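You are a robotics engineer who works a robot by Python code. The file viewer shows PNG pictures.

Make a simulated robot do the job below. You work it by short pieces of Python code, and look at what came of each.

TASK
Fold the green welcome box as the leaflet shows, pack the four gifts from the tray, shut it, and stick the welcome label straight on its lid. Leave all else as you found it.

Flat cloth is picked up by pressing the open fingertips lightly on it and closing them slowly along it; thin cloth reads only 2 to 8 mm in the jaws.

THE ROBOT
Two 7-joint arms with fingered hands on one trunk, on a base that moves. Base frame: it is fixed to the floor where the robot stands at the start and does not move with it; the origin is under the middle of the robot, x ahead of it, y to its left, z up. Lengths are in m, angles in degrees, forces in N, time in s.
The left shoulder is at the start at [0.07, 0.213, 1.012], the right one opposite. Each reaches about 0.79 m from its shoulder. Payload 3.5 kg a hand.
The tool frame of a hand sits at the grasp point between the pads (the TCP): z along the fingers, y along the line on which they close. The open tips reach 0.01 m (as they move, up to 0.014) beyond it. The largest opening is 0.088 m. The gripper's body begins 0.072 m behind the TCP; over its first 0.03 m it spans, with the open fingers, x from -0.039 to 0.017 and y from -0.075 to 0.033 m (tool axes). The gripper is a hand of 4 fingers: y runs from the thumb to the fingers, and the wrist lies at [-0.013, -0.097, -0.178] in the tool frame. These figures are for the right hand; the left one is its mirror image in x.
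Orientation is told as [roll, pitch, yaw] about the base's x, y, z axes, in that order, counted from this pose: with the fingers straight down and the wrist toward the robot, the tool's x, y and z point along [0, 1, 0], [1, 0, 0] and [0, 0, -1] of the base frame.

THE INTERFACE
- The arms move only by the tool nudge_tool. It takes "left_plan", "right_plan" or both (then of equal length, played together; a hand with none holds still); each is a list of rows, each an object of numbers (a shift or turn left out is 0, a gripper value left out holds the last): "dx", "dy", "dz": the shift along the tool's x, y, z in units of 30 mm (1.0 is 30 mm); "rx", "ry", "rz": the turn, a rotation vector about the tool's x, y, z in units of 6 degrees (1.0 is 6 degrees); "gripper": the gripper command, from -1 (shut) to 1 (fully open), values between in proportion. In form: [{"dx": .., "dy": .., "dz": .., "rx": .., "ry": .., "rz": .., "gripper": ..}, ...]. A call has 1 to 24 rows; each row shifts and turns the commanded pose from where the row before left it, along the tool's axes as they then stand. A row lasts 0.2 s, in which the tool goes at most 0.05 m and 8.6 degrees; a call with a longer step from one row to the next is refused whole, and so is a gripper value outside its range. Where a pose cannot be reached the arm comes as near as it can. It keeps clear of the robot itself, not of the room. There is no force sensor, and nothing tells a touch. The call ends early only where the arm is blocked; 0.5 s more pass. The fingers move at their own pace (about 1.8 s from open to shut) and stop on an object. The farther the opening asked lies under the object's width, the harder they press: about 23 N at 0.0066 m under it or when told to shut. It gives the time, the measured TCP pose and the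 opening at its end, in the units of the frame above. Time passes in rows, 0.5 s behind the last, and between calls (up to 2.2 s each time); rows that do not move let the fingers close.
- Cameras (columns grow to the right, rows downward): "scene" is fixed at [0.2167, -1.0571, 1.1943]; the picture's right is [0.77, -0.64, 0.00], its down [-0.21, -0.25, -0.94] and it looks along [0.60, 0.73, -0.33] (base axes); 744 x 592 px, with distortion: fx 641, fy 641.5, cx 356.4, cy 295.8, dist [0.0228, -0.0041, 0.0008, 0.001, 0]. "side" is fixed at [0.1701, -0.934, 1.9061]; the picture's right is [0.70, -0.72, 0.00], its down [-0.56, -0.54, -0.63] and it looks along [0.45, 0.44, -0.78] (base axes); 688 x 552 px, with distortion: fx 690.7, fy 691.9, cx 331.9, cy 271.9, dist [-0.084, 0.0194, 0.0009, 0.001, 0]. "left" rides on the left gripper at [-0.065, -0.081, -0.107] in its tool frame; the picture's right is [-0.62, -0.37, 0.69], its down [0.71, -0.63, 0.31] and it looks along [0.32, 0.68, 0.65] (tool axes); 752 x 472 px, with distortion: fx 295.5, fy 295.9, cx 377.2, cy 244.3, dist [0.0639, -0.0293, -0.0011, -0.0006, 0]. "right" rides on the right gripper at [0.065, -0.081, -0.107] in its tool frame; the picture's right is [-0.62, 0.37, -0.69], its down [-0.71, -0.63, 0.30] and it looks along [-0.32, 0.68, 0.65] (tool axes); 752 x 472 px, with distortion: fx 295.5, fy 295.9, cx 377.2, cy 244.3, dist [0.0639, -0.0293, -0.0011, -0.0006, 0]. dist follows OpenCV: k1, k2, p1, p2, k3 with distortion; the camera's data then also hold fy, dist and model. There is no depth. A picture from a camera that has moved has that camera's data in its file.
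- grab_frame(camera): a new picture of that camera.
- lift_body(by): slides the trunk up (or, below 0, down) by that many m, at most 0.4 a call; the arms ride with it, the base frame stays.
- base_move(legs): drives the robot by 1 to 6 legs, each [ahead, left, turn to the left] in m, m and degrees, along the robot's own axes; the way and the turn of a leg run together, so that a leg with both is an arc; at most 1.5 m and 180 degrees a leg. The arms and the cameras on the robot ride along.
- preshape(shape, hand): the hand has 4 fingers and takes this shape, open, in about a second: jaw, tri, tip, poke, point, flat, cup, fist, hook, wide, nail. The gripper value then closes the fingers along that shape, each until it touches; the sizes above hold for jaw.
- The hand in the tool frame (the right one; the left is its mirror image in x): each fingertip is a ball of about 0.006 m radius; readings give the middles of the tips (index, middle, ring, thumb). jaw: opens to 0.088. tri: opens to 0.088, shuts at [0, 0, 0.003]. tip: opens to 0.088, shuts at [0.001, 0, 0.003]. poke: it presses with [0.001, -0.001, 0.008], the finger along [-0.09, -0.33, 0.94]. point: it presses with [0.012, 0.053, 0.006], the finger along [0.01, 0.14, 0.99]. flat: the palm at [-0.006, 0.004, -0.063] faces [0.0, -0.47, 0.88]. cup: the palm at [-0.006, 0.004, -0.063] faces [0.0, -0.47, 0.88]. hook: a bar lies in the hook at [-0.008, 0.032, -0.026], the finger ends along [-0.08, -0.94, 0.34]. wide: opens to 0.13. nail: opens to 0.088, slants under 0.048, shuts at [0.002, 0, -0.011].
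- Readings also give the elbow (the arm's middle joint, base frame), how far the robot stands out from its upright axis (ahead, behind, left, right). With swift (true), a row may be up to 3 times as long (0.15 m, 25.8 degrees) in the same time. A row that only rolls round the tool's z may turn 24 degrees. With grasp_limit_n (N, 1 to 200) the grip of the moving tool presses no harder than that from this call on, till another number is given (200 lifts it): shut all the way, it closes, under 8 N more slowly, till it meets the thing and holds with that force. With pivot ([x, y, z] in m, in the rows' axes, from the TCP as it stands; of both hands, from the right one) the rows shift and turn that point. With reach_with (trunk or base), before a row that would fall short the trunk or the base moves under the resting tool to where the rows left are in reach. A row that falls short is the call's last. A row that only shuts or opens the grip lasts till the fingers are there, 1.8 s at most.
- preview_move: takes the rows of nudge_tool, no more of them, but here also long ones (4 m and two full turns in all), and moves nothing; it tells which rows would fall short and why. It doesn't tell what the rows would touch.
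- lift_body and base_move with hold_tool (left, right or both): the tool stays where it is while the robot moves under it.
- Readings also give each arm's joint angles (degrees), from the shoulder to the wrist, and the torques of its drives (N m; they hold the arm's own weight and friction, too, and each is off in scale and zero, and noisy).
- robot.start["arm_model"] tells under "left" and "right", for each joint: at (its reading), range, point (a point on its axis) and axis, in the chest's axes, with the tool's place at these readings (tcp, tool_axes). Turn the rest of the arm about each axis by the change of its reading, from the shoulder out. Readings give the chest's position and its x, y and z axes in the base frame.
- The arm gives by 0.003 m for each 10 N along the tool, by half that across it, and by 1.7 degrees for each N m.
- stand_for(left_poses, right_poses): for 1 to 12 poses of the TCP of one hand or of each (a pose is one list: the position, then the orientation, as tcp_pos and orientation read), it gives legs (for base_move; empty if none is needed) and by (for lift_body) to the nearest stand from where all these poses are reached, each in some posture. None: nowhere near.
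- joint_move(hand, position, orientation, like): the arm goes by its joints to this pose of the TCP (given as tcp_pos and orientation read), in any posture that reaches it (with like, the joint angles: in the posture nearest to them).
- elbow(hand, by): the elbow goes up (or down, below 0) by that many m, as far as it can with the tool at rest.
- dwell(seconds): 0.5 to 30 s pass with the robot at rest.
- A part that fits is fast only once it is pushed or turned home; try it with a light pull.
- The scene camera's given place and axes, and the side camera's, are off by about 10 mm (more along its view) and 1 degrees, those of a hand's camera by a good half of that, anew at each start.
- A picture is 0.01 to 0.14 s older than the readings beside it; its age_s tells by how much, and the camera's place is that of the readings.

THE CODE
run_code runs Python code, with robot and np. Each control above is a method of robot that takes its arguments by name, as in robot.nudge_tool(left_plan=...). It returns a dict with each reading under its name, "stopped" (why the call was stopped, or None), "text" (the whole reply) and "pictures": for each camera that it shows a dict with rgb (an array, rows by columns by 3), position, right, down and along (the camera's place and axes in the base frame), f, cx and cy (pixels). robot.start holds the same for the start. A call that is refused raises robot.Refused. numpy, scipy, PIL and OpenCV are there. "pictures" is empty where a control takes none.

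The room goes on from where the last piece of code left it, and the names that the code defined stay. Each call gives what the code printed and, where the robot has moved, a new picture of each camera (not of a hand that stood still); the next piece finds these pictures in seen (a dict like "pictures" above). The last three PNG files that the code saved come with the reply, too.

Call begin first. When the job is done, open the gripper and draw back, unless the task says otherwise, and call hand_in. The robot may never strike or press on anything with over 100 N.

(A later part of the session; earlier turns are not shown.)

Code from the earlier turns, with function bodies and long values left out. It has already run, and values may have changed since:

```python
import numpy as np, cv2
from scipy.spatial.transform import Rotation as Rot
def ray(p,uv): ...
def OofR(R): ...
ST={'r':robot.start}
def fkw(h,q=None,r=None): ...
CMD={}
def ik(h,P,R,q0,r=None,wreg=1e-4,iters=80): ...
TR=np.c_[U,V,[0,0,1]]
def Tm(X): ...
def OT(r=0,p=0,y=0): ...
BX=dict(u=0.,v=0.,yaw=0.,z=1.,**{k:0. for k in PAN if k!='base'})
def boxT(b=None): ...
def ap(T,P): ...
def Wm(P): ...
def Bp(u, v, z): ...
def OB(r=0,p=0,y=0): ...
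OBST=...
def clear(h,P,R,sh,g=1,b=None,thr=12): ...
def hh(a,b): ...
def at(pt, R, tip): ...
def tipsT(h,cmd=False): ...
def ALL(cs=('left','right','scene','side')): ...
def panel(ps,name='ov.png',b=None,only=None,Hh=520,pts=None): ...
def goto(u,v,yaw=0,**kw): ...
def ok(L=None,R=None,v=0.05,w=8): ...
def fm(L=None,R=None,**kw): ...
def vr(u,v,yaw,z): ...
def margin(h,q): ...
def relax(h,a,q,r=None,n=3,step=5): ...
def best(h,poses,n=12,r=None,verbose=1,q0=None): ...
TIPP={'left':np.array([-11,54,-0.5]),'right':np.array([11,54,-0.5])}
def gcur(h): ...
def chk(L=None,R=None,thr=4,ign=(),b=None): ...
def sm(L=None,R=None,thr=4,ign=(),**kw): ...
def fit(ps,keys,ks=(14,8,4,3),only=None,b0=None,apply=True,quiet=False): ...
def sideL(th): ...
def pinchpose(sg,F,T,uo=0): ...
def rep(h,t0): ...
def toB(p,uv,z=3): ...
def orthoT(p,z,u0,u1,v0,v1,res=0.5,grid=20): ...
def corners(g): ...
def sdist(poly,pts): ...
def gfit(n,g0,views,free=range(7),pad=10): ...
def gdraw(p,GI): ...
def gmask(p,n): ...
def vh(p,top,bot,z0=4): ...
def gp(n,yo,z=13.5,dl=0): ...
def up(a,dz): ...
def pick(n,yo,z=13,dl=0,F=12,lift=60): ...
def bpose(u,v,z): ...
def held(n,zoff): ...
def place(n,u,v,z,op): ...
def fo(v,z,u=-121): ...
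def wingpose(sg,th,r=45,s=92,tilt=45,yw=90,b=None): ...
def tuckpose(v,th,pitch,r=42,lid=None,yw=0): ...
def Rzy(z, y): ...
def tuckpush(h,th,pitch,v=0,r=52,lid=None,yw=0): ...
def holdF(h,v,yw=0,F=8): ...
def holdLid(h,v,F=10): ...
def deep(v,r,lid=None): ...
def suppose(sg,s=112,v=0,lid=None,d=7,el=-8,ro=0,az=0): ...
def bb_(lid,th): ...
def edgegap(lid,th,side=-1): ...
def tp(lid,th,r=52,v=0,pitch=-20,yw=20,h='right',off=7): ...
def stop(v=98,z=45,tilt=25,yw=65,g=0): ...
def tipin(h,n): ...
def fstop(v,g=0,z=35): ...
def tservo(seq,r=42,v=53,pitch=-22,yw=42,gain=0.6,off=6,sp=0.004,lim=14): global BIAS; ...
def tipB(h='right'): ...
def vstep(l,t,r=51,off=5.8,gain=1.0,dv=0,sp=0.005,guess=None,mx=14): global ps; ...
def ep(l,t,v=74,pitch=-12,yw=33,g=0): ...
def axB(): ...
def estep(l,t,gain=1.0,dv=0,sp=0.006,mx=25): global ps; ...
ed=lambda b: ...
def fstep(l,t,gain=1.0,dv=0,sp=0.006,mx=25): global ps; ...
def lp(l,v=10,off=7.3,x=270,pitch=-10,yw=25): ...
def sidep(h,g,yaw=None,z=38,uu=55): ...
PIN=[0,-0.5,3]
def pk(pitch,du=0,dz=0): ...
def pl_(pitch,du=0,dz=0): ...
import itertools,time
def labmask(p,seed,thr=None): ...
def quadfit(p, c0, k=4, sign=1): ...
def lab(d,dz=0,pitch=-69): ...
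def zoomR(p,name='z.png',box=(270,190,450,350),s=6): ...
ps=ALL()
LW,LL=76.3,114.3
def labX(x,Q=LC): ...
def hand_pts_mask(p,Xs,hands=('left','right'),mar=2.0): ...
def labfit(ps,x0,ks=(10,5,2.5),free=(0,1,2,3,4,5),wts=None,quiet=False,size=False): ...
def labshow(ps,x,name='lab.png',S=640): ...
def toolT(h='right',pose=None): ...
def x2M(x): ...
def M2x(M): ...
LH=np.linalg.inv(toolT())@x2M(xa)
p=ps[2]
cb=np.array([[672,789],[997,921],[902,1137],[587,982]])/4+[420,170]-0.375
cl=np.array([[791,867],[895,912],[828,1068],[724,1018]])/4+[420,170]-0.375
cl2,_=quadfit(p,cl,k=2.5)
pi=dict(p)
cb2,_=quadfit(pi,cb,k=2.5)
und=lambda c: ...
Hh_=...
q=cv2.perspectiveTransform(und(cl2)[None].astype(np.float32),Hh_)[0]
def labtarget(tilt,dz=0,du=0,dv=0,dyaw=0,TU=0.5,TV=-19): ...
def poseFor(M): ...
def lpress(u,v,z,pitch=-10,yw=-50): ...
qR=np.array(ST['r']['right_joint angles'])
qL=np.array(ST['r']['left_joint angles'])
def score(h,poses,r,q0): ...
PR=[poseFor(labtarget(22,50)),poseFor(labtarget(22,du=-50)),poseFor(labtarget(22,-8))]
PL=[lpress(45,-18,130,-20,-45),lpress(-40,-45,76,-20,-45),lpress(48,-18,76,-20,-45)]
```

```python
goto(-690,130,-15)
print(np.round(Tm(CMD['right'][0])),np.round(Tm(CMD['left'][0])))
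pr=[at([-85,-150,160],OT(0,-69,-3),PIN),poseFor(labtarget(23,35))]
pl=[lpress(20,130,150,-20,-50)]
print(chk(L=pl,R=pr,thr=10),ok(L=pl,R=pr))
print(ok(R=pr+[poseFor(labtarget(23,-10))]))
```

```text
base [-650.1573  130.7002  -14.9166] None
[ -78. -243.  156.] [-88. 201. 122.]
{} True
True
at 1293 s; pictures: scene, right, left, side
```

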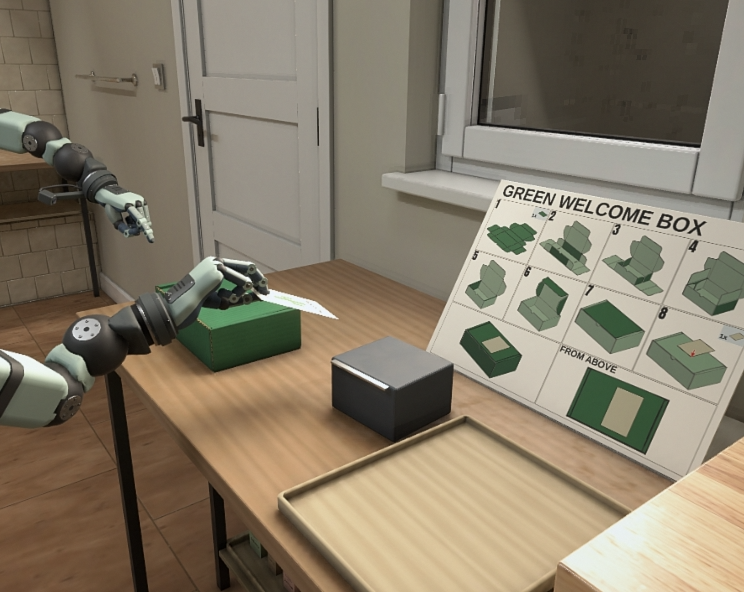

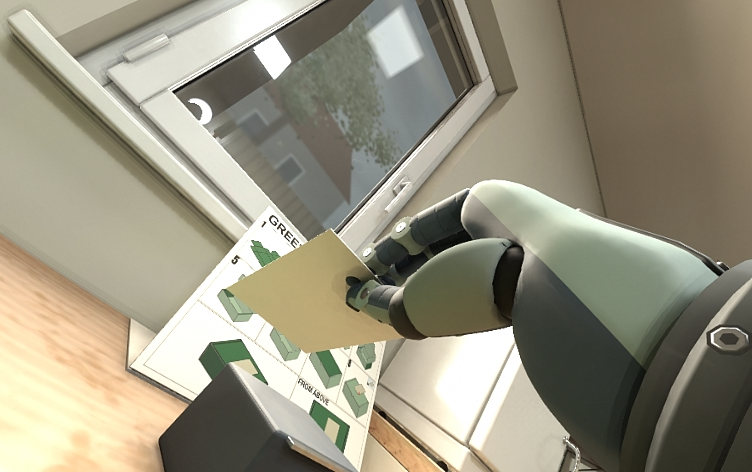

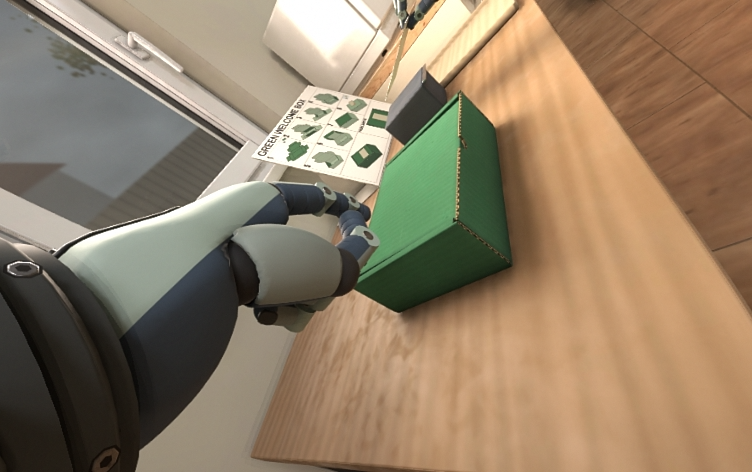

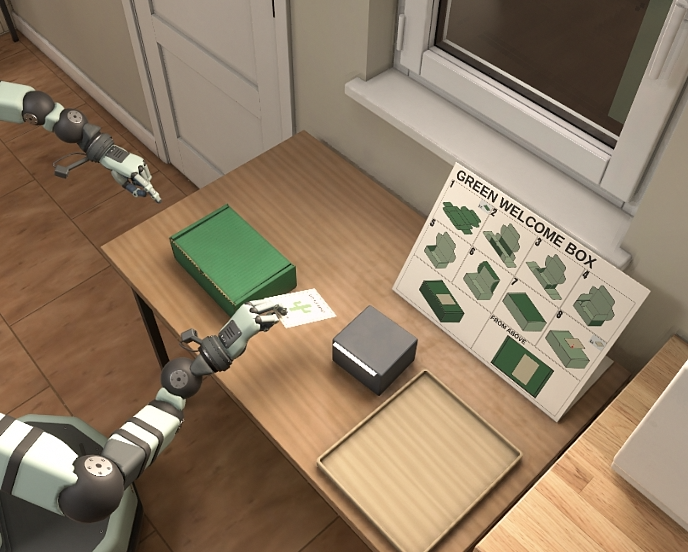

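```python
BX.update(u=-17.3,v=-5.3,yaw=-0.8)
pr=[at([-85,-150,160],OT(0,-69,-3),PIN),poseFor(labtarget(23,35))]
pl=[lpress(20,130,150,-20,-50),lpress(40,70,150,-15,-55)]
sm(L=pl,R=pr,thr=8,v=0.015)
ps=ALL()
print(ST['r']['right_joint angles'])
def relB(x,b):
    Mb=boxT(b)['base'].copy();Mb[2,3]=0;M=np.linalg.inv(Mb)@x2M(x);far=ap(M,[LL/2,0,0]);return dict(far=np.round(far,1),rpy=np.round(M2x(M)[3:],2))
def both(ps):
    x0=M2x(toolT()@LH);print('kin',relB(x0,BX));out={}
    xa=labfit(ps,x0,ks=(5,2.5),quiet=True);ba=fit(ps,['u','v','yaw'],ks=(4,3),apply=False);print('all',relB(xa,ba))
    for nm,q in(('fixed',ps[2:]),('left',ps[0:1]),('right',ps[1:2])):
        try:
            x=labfit(q,xa,ks=(4,2.5),quiet=True);b=fit(q,['u','v','yaw','z'],ks=(4,3),apply=False);print(nm,relB(x,b))
        except Exception as e: print(nm,'fail',e)
    return xa,ba
xa,ba=both(ps)
labshow([ps[0],ps[2],ps[3]],xa);panel(ps,b=ba)
```

```text
left [0.7168, -0.0259, 0.8986] [-0.1, -14.9, -59.0] gap 0.0808 err mm [-0.2 -0.9  0.3] deg [0.  0.1 0.1]
right [0.6506, -0.1579, 0.905] [1.1, -69.6, -5.0] gap 0.0003 err mm [ 0.6 -1.4  1.3] deg [ 0.2 -0.1  0.1]
[63.7, 18.9, 72.1, 89.4, -73.7, 36.1, -138.7]
kin {'far': array([ 58.3, -20. , 106.9]), 'rpy': array([ 0.23, 22.96,  0.23])}
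fit {'u': '-17.4±0.1', 'v': '-5.9±0.1', 'yaw': '-0.6±0.1'} rms 0.97
all {'far': array([ 57.1, -19. ,  99.1]), 'rpy': array([-3.72, 26.61,  1.07])}
fit {'u': '-16.8±0.2', 'v': '-5.7±0.3', 'yaw': '-0.5±0.1', 'z': '1.5±0.2'} rms 1.12
fixed {'far': array([ 56.7, -16.7,  97.9]), 'rpy': array([-4.73, 26.86,  1.21])}
fit {'u': '-19.2±0.2', 'v': '-5.8±0.2', 'yaw': '-1.1±0.1', 'z': '1.4±0.2'} rms 0.77
left {'far': array([ 58.5, -20.5,  96.8]), 'rpy': array([-6.13, 27.1 , -0.18])}
fit {'u': '-15.4±1.1', 'v': '-6.0±0.6', 'yaw': '-0.4±0.6', 'z': '1.4±0.1'} rms 0.56
right {'far': array([ 54.3, -18.8,  98.2]), 'rpy': array([-4.81, 26.67,  0.72])}
at 1297 s; pictures: scene, right, left, side, lab.png, ov.png
```

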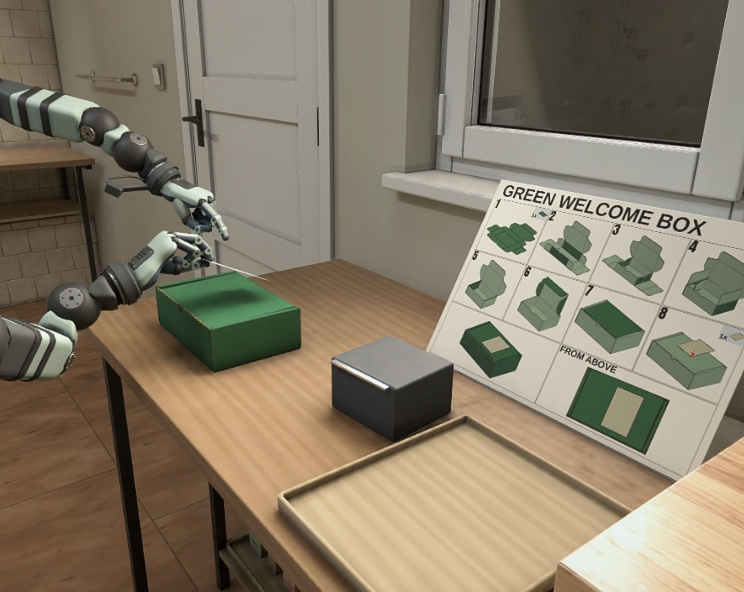

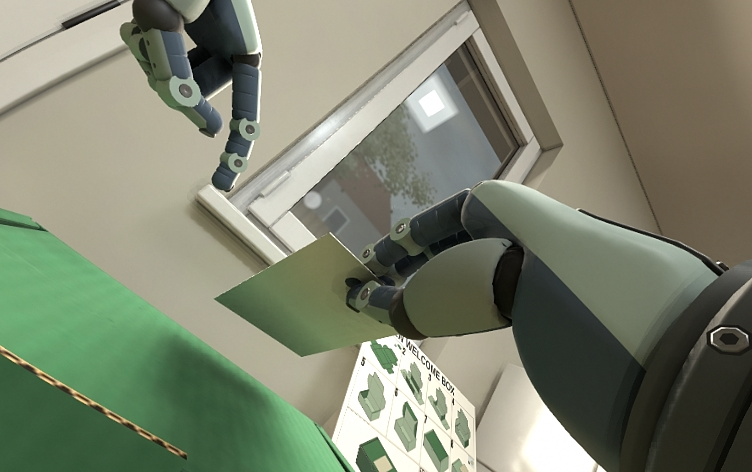

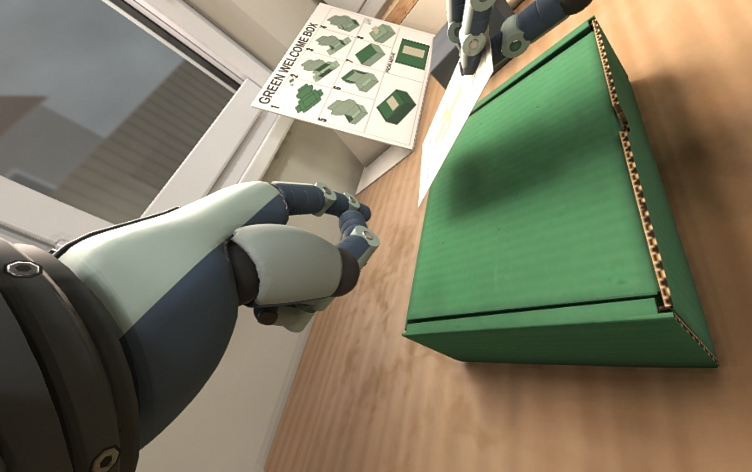

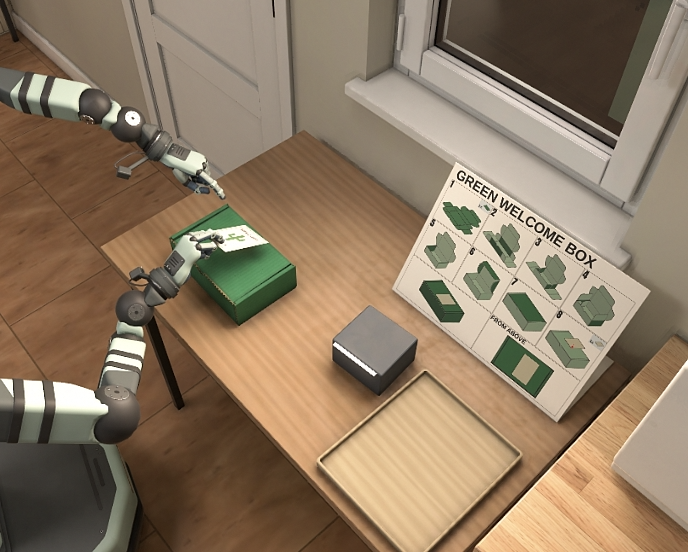

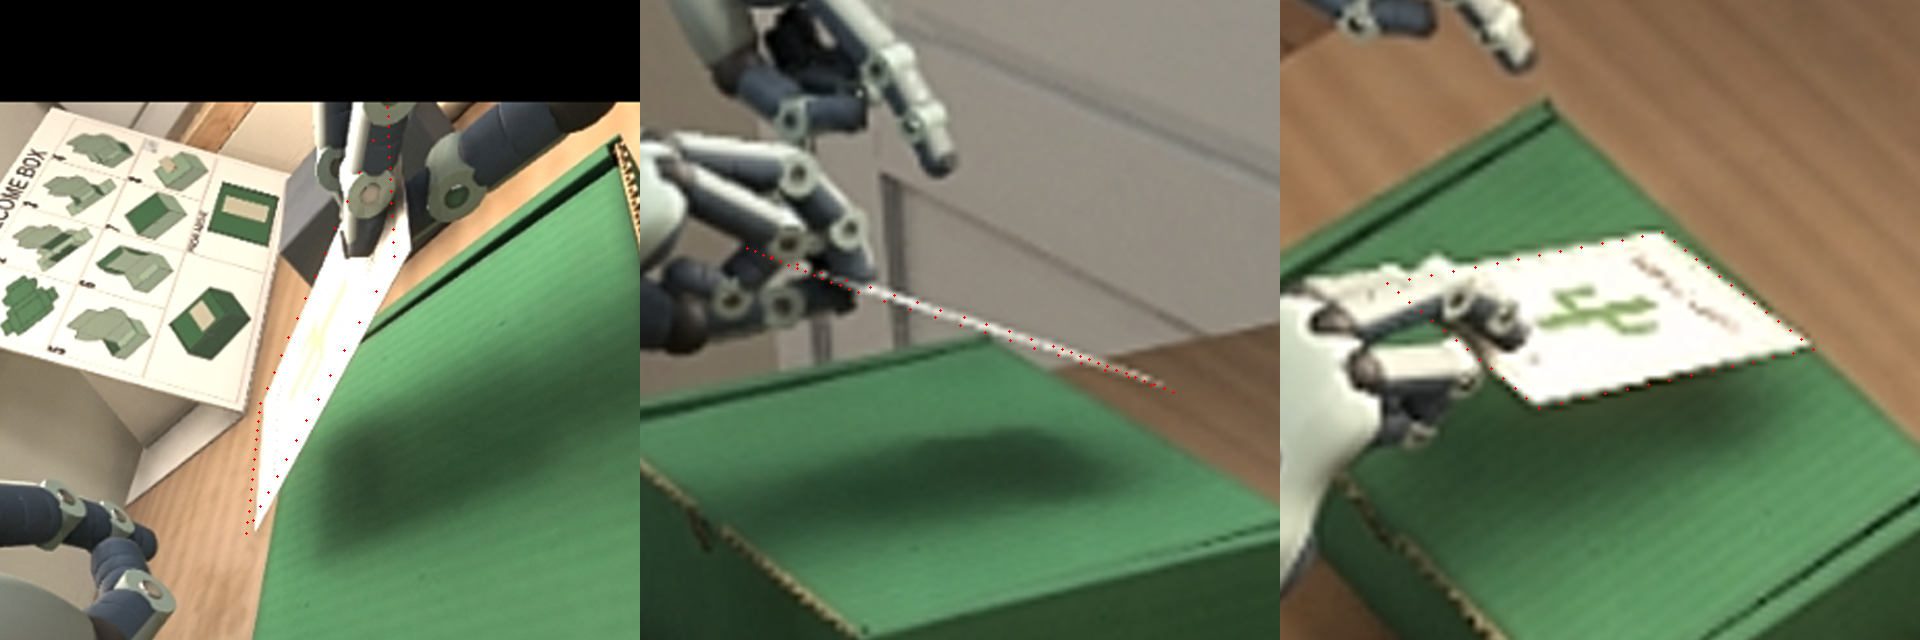

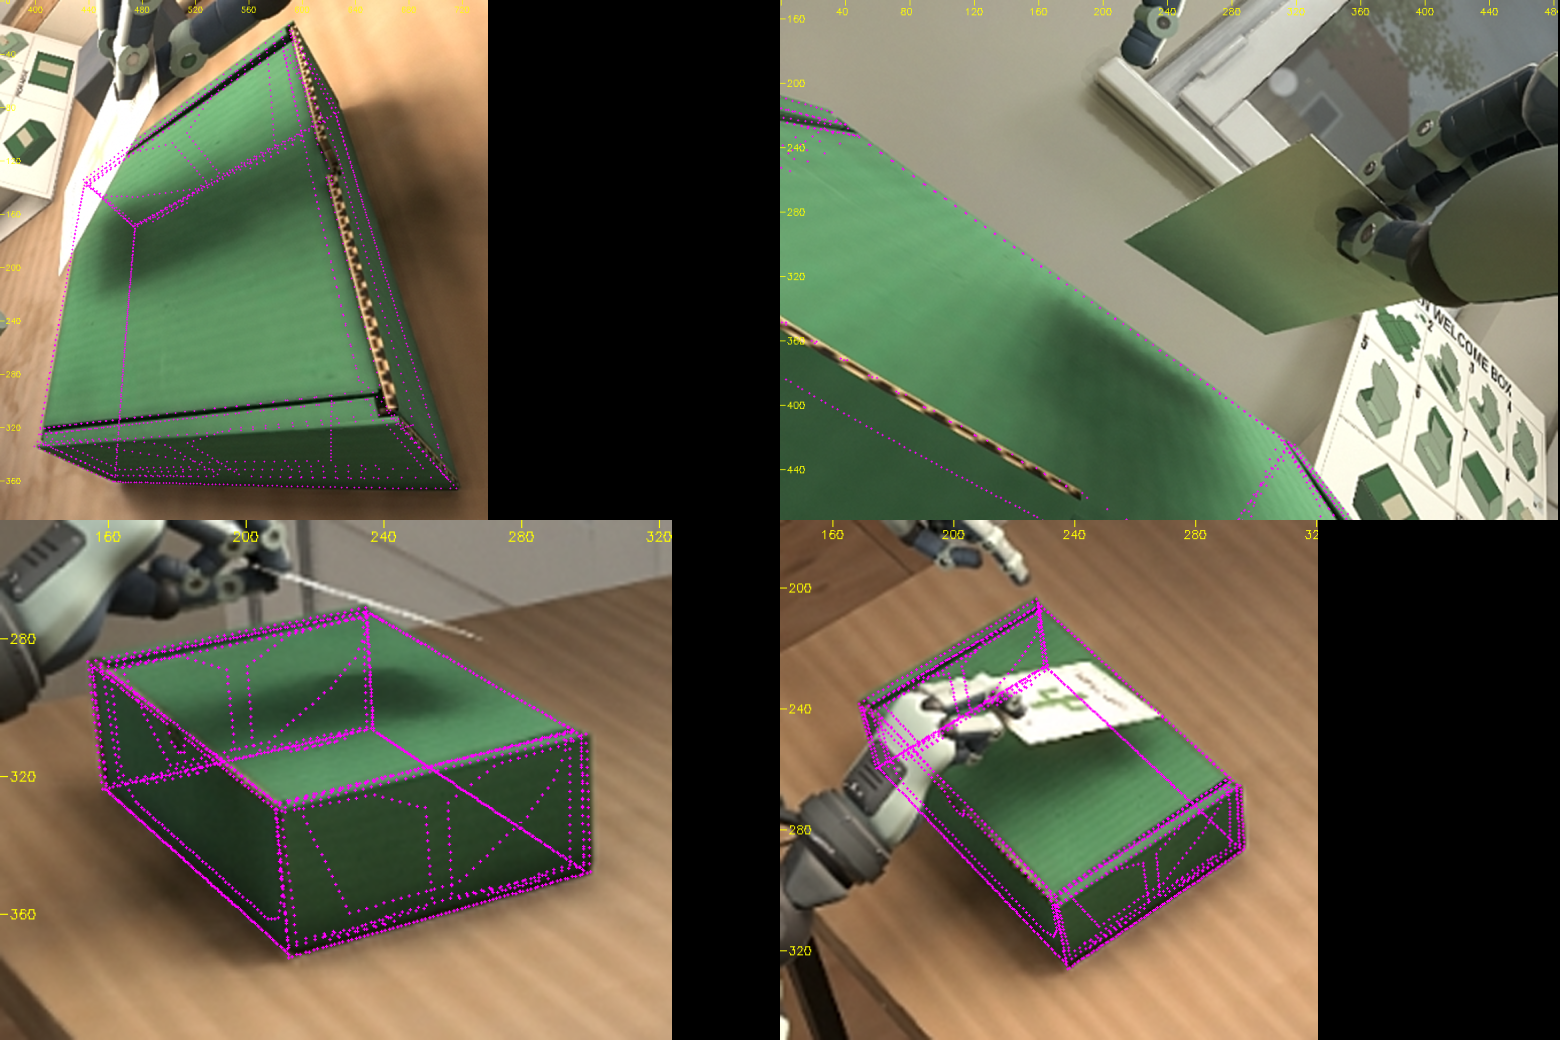

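```python
def updLH(ps,x0=None):
    global LH
    x=labfit(ps[1:2],M2x(toolT()@LH) if x0 is None else x0,ks=(6,3,2.5),quiet=True);LH=np.linalg.inv(toolT())@x2M(x);print('LH',np.round(LH[:3,3],1),np.round(LH[:3,:2].T,3).tolist());return x
xr=updLH(ps,xa)
BX.update(u=-17.4,v=-5.8,yaw=-0.7)
pr=[poseFor(labtarget(23,22)),poseFor(labtarget(22,8))]
print(OofR(pr[-1][1]),clear('right',*poseFor(labtarget(22,-8)),'tri',-1,thr=15))
sm(R=pr,L=[lpress(48,20,130,-15,-55),lpress(50,-5,115,-15,-55)],thr=5,v=0.005)
ps=ALL();xr=updLH(ps);xa,ba=both(ps)
labshow([ps[0],ps[1],ps[3]],xa)
```

```text
LH [-1.9 -2.2 46.6] [[0.014, -0.11, 0.994], [0.995, -0.096, -0.024]]
[ 17.4368 -73.4061 -23.5742] {'F': (9.9, 'thumb'), 'lid': (12.2, 'thumb'), 'tuck': (12.2, 'thumb')}
left [0.7217, -0.0992, 0.8623] [-0.1, -14.9, -59.0] gap 0.0808 err mm [ 0.3  1.7 -1. ] deg [ 0.   0.1 -0. ]
right [0.6491, -0.1551, 0.877] [16.3, -73.4, -22.5] gap 0.0003 err mm [ 0.3  1.1 -0.7] deg [-0.3  0.1 -0. ]
LH [-2.6 -3.4 44.5] [[0.008, -0.115, 0.993], [1.0, -0.026, -0.011]]
kin {'far': array([ 55.3, -19. ,  76.7]), 'rpy': array([ 3.61, 22.47, -0.47])}
fit {'u': '-17.5±0.1', 'v': '-6.7±0.1', 'yaw': '-0.5±0.1'} rms 1.04
all {'far': array([ 56.7, -18.9,  76.8]), 'rpy': array([ 3.49, 22.88, -1.02])}
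fit {'u': '-15.9±0.3', 'v': '-4.5±0.4', 'yaw': '-0.6±0.1', 'z': '-0.3±0.3'} rms 1.03
fixed {'far': array([ 55.4, -21.1,  79.2]), 'rpy': array([ 4.28, 22.57, -0.63])}
fit {'u': '-18.0±0.2', 'v': '-7.0±0.2', 'yaw': '-0.7±0.2', 'z': '0.7±0.2'} rms 0.64
left {'far': array([ 57. , -20.4,  76.4]), 'rpy': array([ 2.72, 23.14, -2.01])}
fit {'u': '-8.5±10.0', 'v': '-7.0±10.1', 'yaw': '-16.8±11.8', 'z': '1.4±0.2'} rms 0.38
right {'far': array([49.6, -4.4, 76.7]), 'rpy': array([ 3.61, 22.5 , 15.64])}
at 1300 s; pictures: scene, right, left, side, lab.png
```

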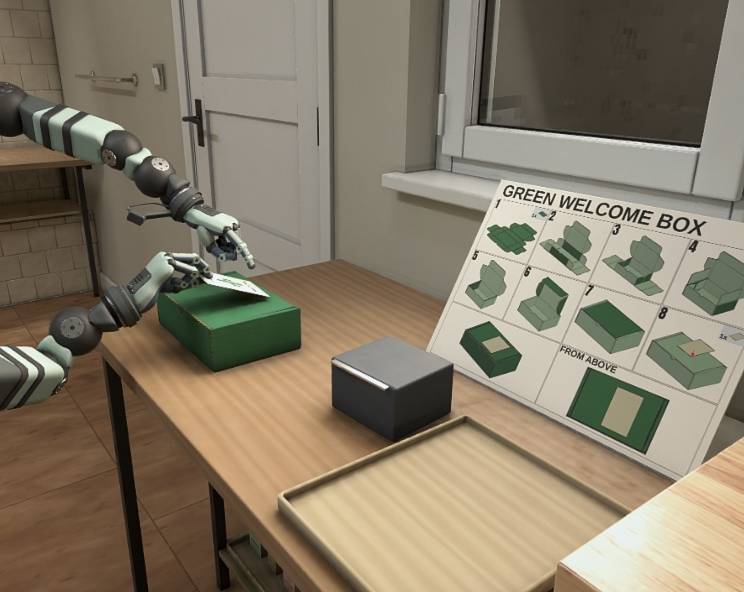

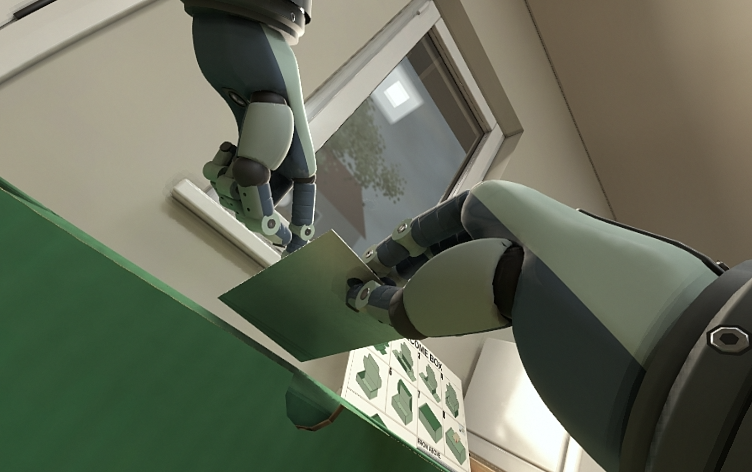

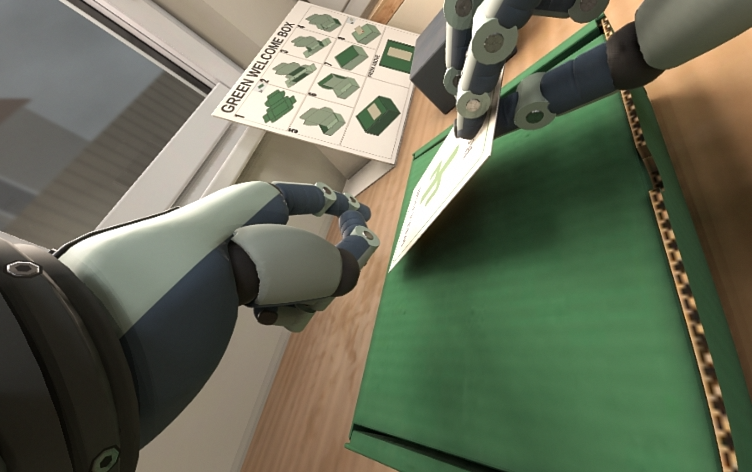

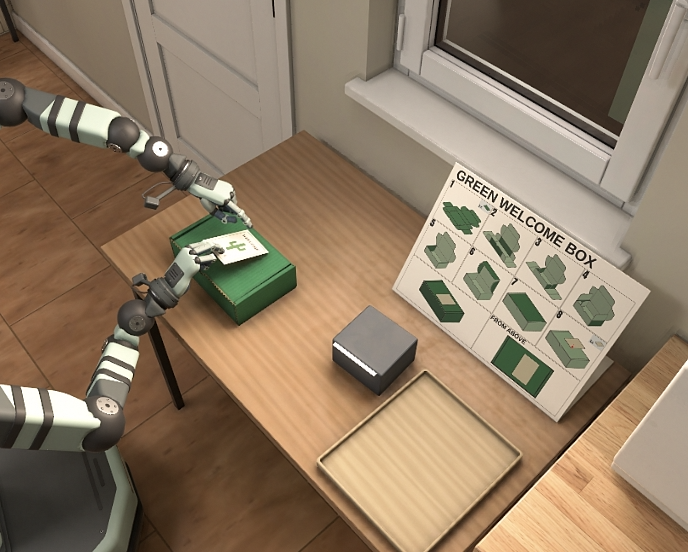

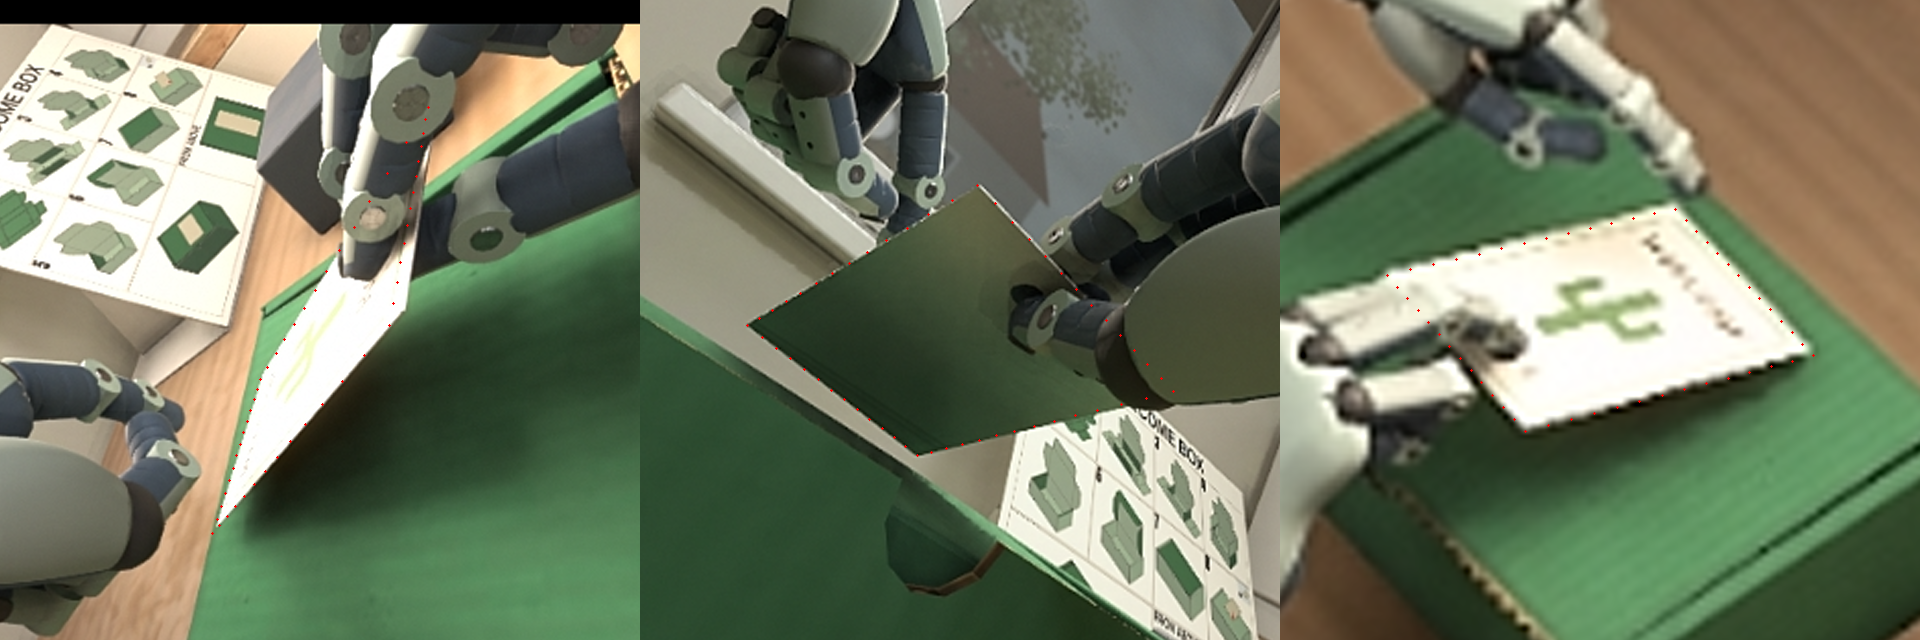

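```python
BX.update(u=-17.2,v=-6.2,yaw=-0.55)
LH0=LH.copy()
# take the middle of the roll play
LH=LH0@x2M([0,0,0,-1.5,0,0])
PT=ap(LH,[-43,0,0])
def hold(tilt,htilt,dz=0,du=0.,dyaw=0.5):
    M=labtarget(tilt,dz,du=du,dyaw=dyaw);R=poseFor(labtarget(htilt,dyaw=dyaw))[1];return at(ap(M,[-43,0,0]),R,PT)
for t,ht in[(22,22),(19,24),(15,28),(12,31),(10,36)]:
    print(t,ht,np.round(OofR(hold(t,ht)[1])),clear('right',*hold(t,ht),'tri',-1,thr=15),clear('right',*hold(t,ht),'tri',-0.8,thr=15))
print(ok(R=[hold(22,22,4),hold(22,22),hold(19,24),hold(15,28),hold(12,31),hold(10,36),hold(10,36,du=-30)]))
fm(R=[hold(22,22,4)],v=0.003)
ps=ALL();xa,ba=both(ps)
```

```text
22 22 [ 10. -74. -14.] {} {}
19 24 [  9. -72. -13.] {'F': (14.2, 'thumb')} {'F': (12.7, 'thumb'), 'lid': (14.2, 'thumb'), 'tuck': (14.6, 'thumb')}
15 28 [  7. -68. -11.] {'F': (10.1, 'thumb'), 'lid': (11.5, 'thumb'), 'tuck': (12.0, 'thumb')} {'F': (8.4, 'thumb'), 'lid': (9.2, 'thumb'), 'tuck': (10.0, 'thumb')}
12 31 [  6. -65. -11.] {'F': (6.9, 'thumb'), 'lid': (7.6, 'thumb'), 'tuck': (8.4, 'thumb')} {'F': (4.8, 'thumb'), 'lid': (4.5, 'thumb'), 'tuck': (6.2, 'thumb')}
10 36 [  4. -60.  -9.] {'F': (6.0, 'thumb'), 'lid': (5.1, 'thumb'), 'tuck': (7.2, 'thumb')} {'F': (4.1, 'thumb'), 'lid': (1.5, 'thumb'), 'tuck': (4.9, 'thumb')}
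True
right [0.6507, -0.1574, 0.8728] [9.6, -74.2, -14.1] gap 0.0003 err mm [-0.5  0.  -1.1] deg [-0.   0.2  0. ]
kin {'far': array([ 57.1, -19. ,  73.1]), 'rpy': array([-0.06, 22.16,  0.52])}
fit {'u': '-17.5±0.1', 'v': '-6.7±0.1', 'yaw': '-0.4±0.1'} rms 1.09
all {'far': array([ 56.6, -17.1,  75.1]), 'rpy': array([-0.88, 22.13,  1.15])}
fit {'u': '-16.0±0.3', 'v': '-4.7±0.4', 'yaw': '-0.7±0.1', 'z': '0.2±0.3'} rms 1.1
fixed {'far': array([ 58.5, -17.9,  75.8]), 'rpy': array([-0.01, 22.17,  1.65])}
fit {'u': '-17.9±0.2', 'v': '-7.1±0.2', 'yaw': '-0.7±0.1', 'z': '0.4±0.2'} rms 0.66
left {'far': array([ 56.9, -16.7,  75.1]), 'rpy': array([-0.81, 22.17,  1.33])}
fit {'u': '-26.1±9.1', 'v': '-6.0±10.0', 'yaw': '-0.7±3.5', 'z': '0.7±0.5'} rms 0.09
right {'far': array([ 67.5, -19.2,  77.6]), 'rpy': array([-0.1 , 20.25,  0.32])}
at 1301 s; pictures: scene, right, side
```

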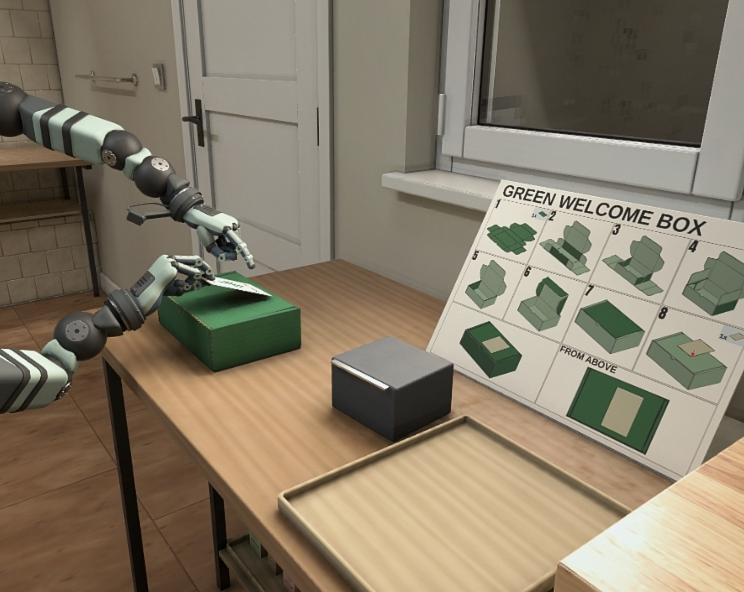

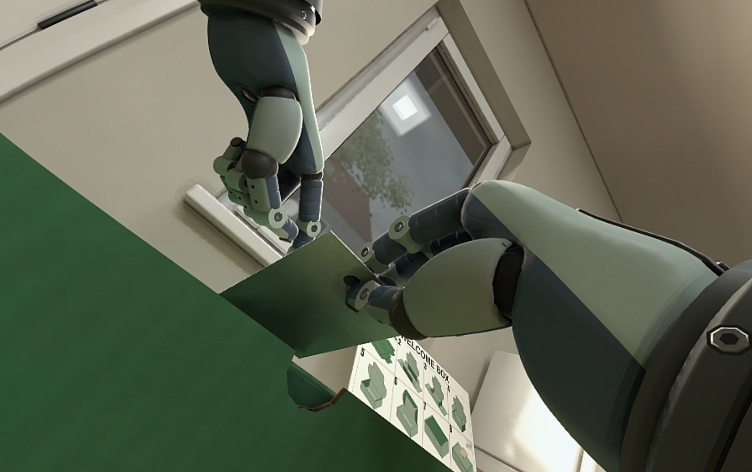

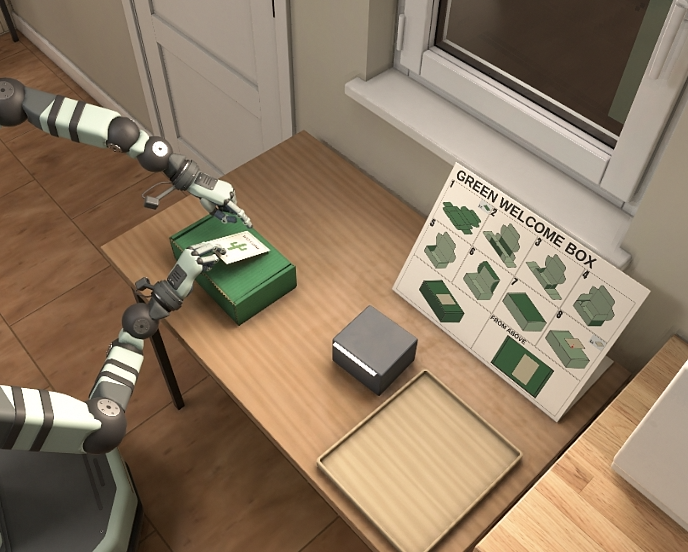

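```python
DY=-0.6;DV=-1.3
def hold(tilt,htilt,dz=0,du=0.):
    M=labtarget(tilt,dz,du=du,dv=DV,dyaw=DY);R=poseFor(labtarget(htilt,dyaw=DY))[1];return at(ap(M,[-43,0,0]),R,PT)
fm(R=[hold(22,22,4)],v=0.003,quiet=True)
fm(R=[hold(22,22,0),hold(19,23)],v=0.0025)
ps=ALL()
def both2(ps,x0):
    xa=labfit(ps,x0,ks=(5,2.5),quiet=True);ba=fit([ps[0]]+ps[2:],['u','v','yaw'],ks=(4,3),apply=False);print('all',relB(xa,ba))
    for nm,q in(('fixed',ps[2:]),('left',ps[0:1])):
        x=labfit(q,xa,ks=(4,2.5),quiet=True);b=fit(q,['u','v','yaw','z'],ks=(4,3),apply=False);print(nm,relB(x,b))
    return xa,ba
xa,ba=both2(ps,M2x(labtarget(19)))
labshow([ps[0],ps[2],ps[3]],xa)
```

```text
right [0.6503, -0.1562, 0.8649] [10.0, -73.6, -15.6] gap 0.0003 err mm [ 0.9  0.5 -0.1] deg [ 0.1 -0.3  0. ]
fit {'u': '-17.6±0.1', 'v': '-6.6±0.1', 'yaw': '-0.6±0.1'} rms 1.06
all {'far': array([ 56.3, -18.7,  72.3]), 'rpy': array([ 0.14, 19.37, -0.12])}
fit {'u': '-16.5±0.3', 'v': '-5.8±0.3', 'yaw': '-0.7±0.1', 'z': '1.5±0.3'} rms 1.09
fixed {'far': array([ 59.3, -19.6,  72.2]), 'rpy': array([ 0.56, 19.35,  0.14])}
fit {'u': '-18.1±0.2', 'v': '-6.9±0.2', 'yaw': '-0.9±0.1', 'z': '0.5±0.2'} rms 0.65
left {'far': array([ 57.3, -19.3,  71.6]), 'rpy': array([-0.19, 19.39,  0.04])}
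at 1303 s; pictures: scene, right, side, lab.png
```

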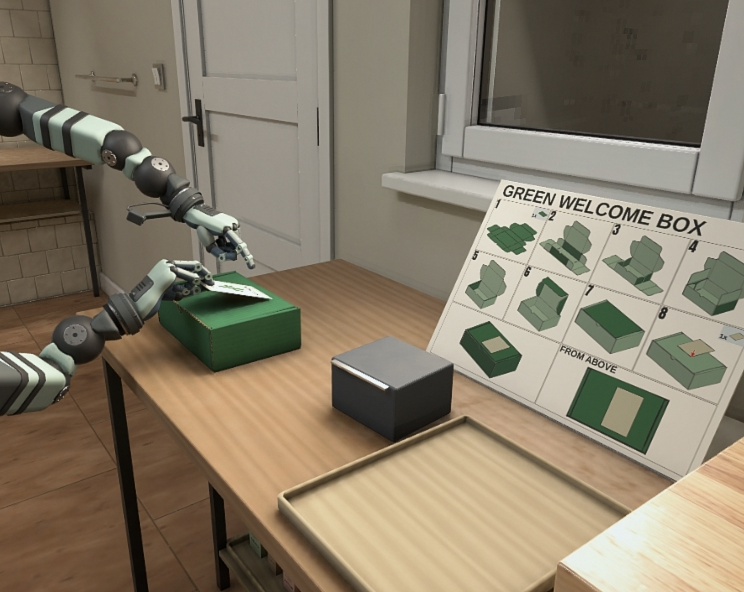

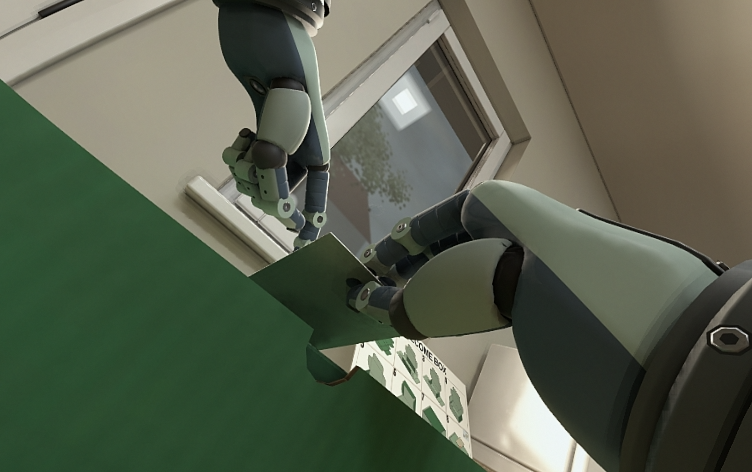

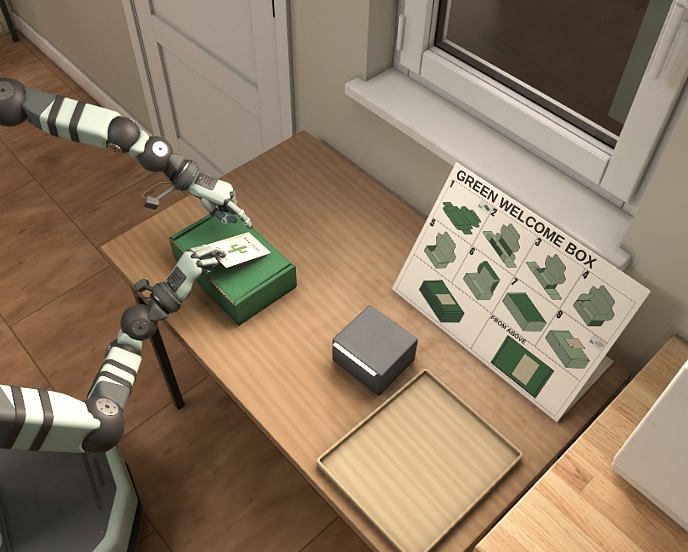

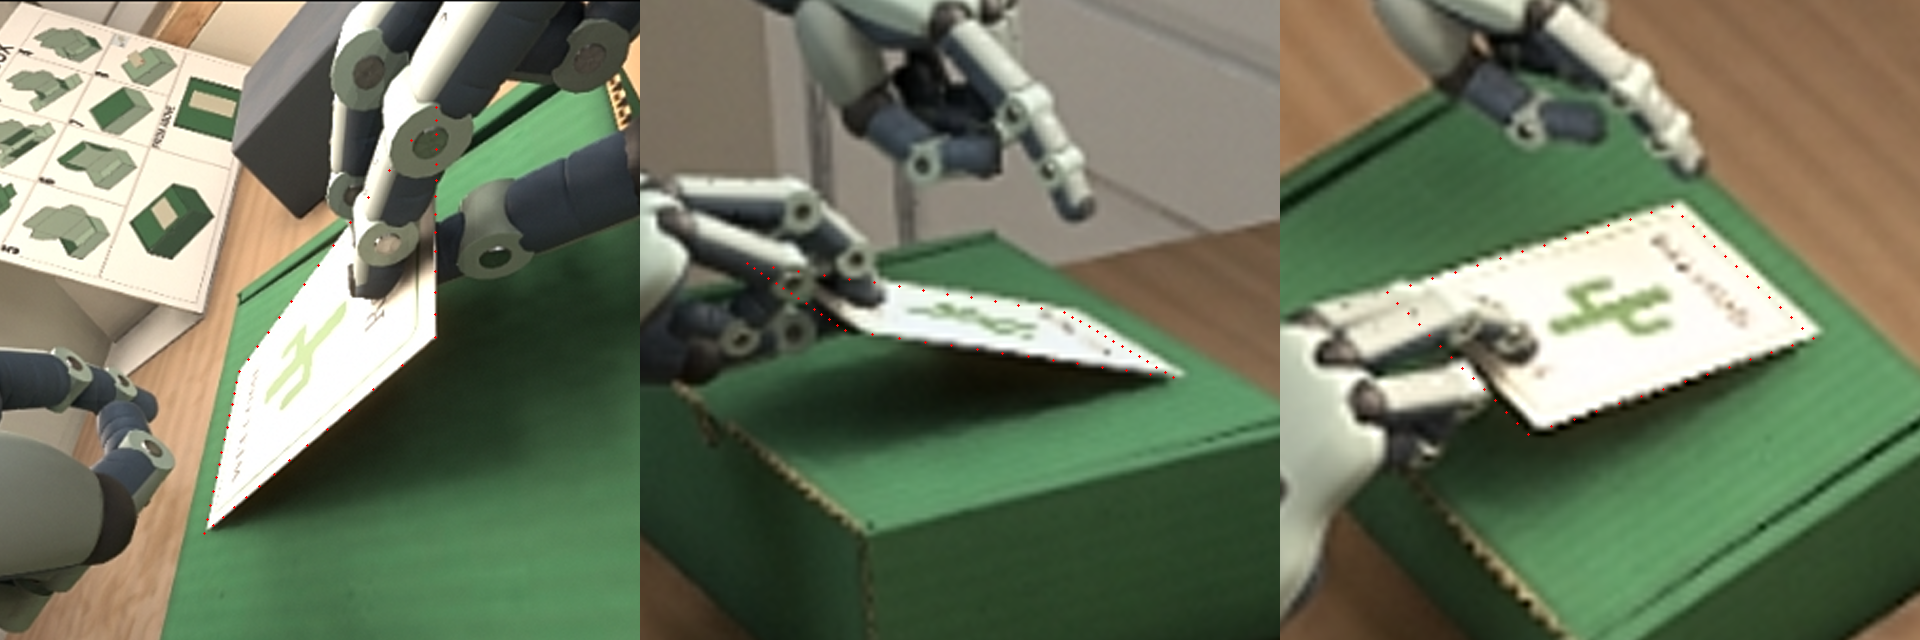

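```python
fm(R=[hold(16,26),hold(13,29)],v=0.0025)
pl=[lpress(47,-19,95,-12,-55),lpress(47,-19,87,-12,-55)]
print(chk(L=pl,thr=5),hh((*pl[-1],'point',gcur('left')),(*CMD['right'],'tri',-1)))
fm(L=pl,v=0.006)
ps=ALL()
xa,ba=both2(ps,M2x(labtarget(13)))
labshow([ps[0],ps[2],ps[3]],xa)
print(ap(np.linalg.inv(x2M(xa)),tipsT('left')),ap(np.linalg.inv(x2M(xa)),tipsT('right')),tipB('left'))
```

```text
right [0.647, -0.1558, 0.8561] [6.4, -67.3, -12.2] gap 0.0003 err mm [0.5 0.7 0.9] deg [0.  0.1 0. ]
{} (48.3, 'thumb', 'index')
left [0.718, -0.1145, 0.8378] [0.2, -12.1, -59.0] gap 0.0808 err mm [ 0.8 -0.1 -0.3] deg [ 0.  -0.2 -0.1]
fit {'u': '-17.0±0.1', 'v': '-6.6±0.2', 'yaw': '-0.7±0.1'} rms 1.05
all {'far': array([ 57.1, -18.7,  72.5]), 'rpy': array([ 0.34, 12.7 ,  0.48])}
fit {'u': '-16.3±0.3', 'v': '-5.4±0.4', 'yaw': '-0.6±0.1', 'z': '1.0±0.3'} rms 1.08
fixed {'far': array([ 59.1, -20. ,  72.3]), 'rpy': array([ 0.31, 12.99, -0.24])}
fit {'u': '-17.3±0.2', 'v': '-7.5±0.3', 'yaw': '-0.9±0.1', 'z': '0.6±0.2'} rms 0.44
left {'far': array([ 58.3, -20.1,  70.6]), 'rpy': array([-0.26, 12.85,  0.32])}
[[43.0006  0.8391 11.7013]
 [14.766  67.9763 38.9597]
 [21.789  77.1408 45.8987]
 [19.9031 24.5808 21.97  ]] [[-39.7711   9.516    2.5606]
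 [-41.046   -5.4593   2.4891]
 [-99.2649 -16.2833   2.9891]
 [-42.6654   0.7171  -6.1492]] [ 46.0107 -18.5165  86.9837]
at 1306 s; pictures: scene, right, left, side, lab.png
```

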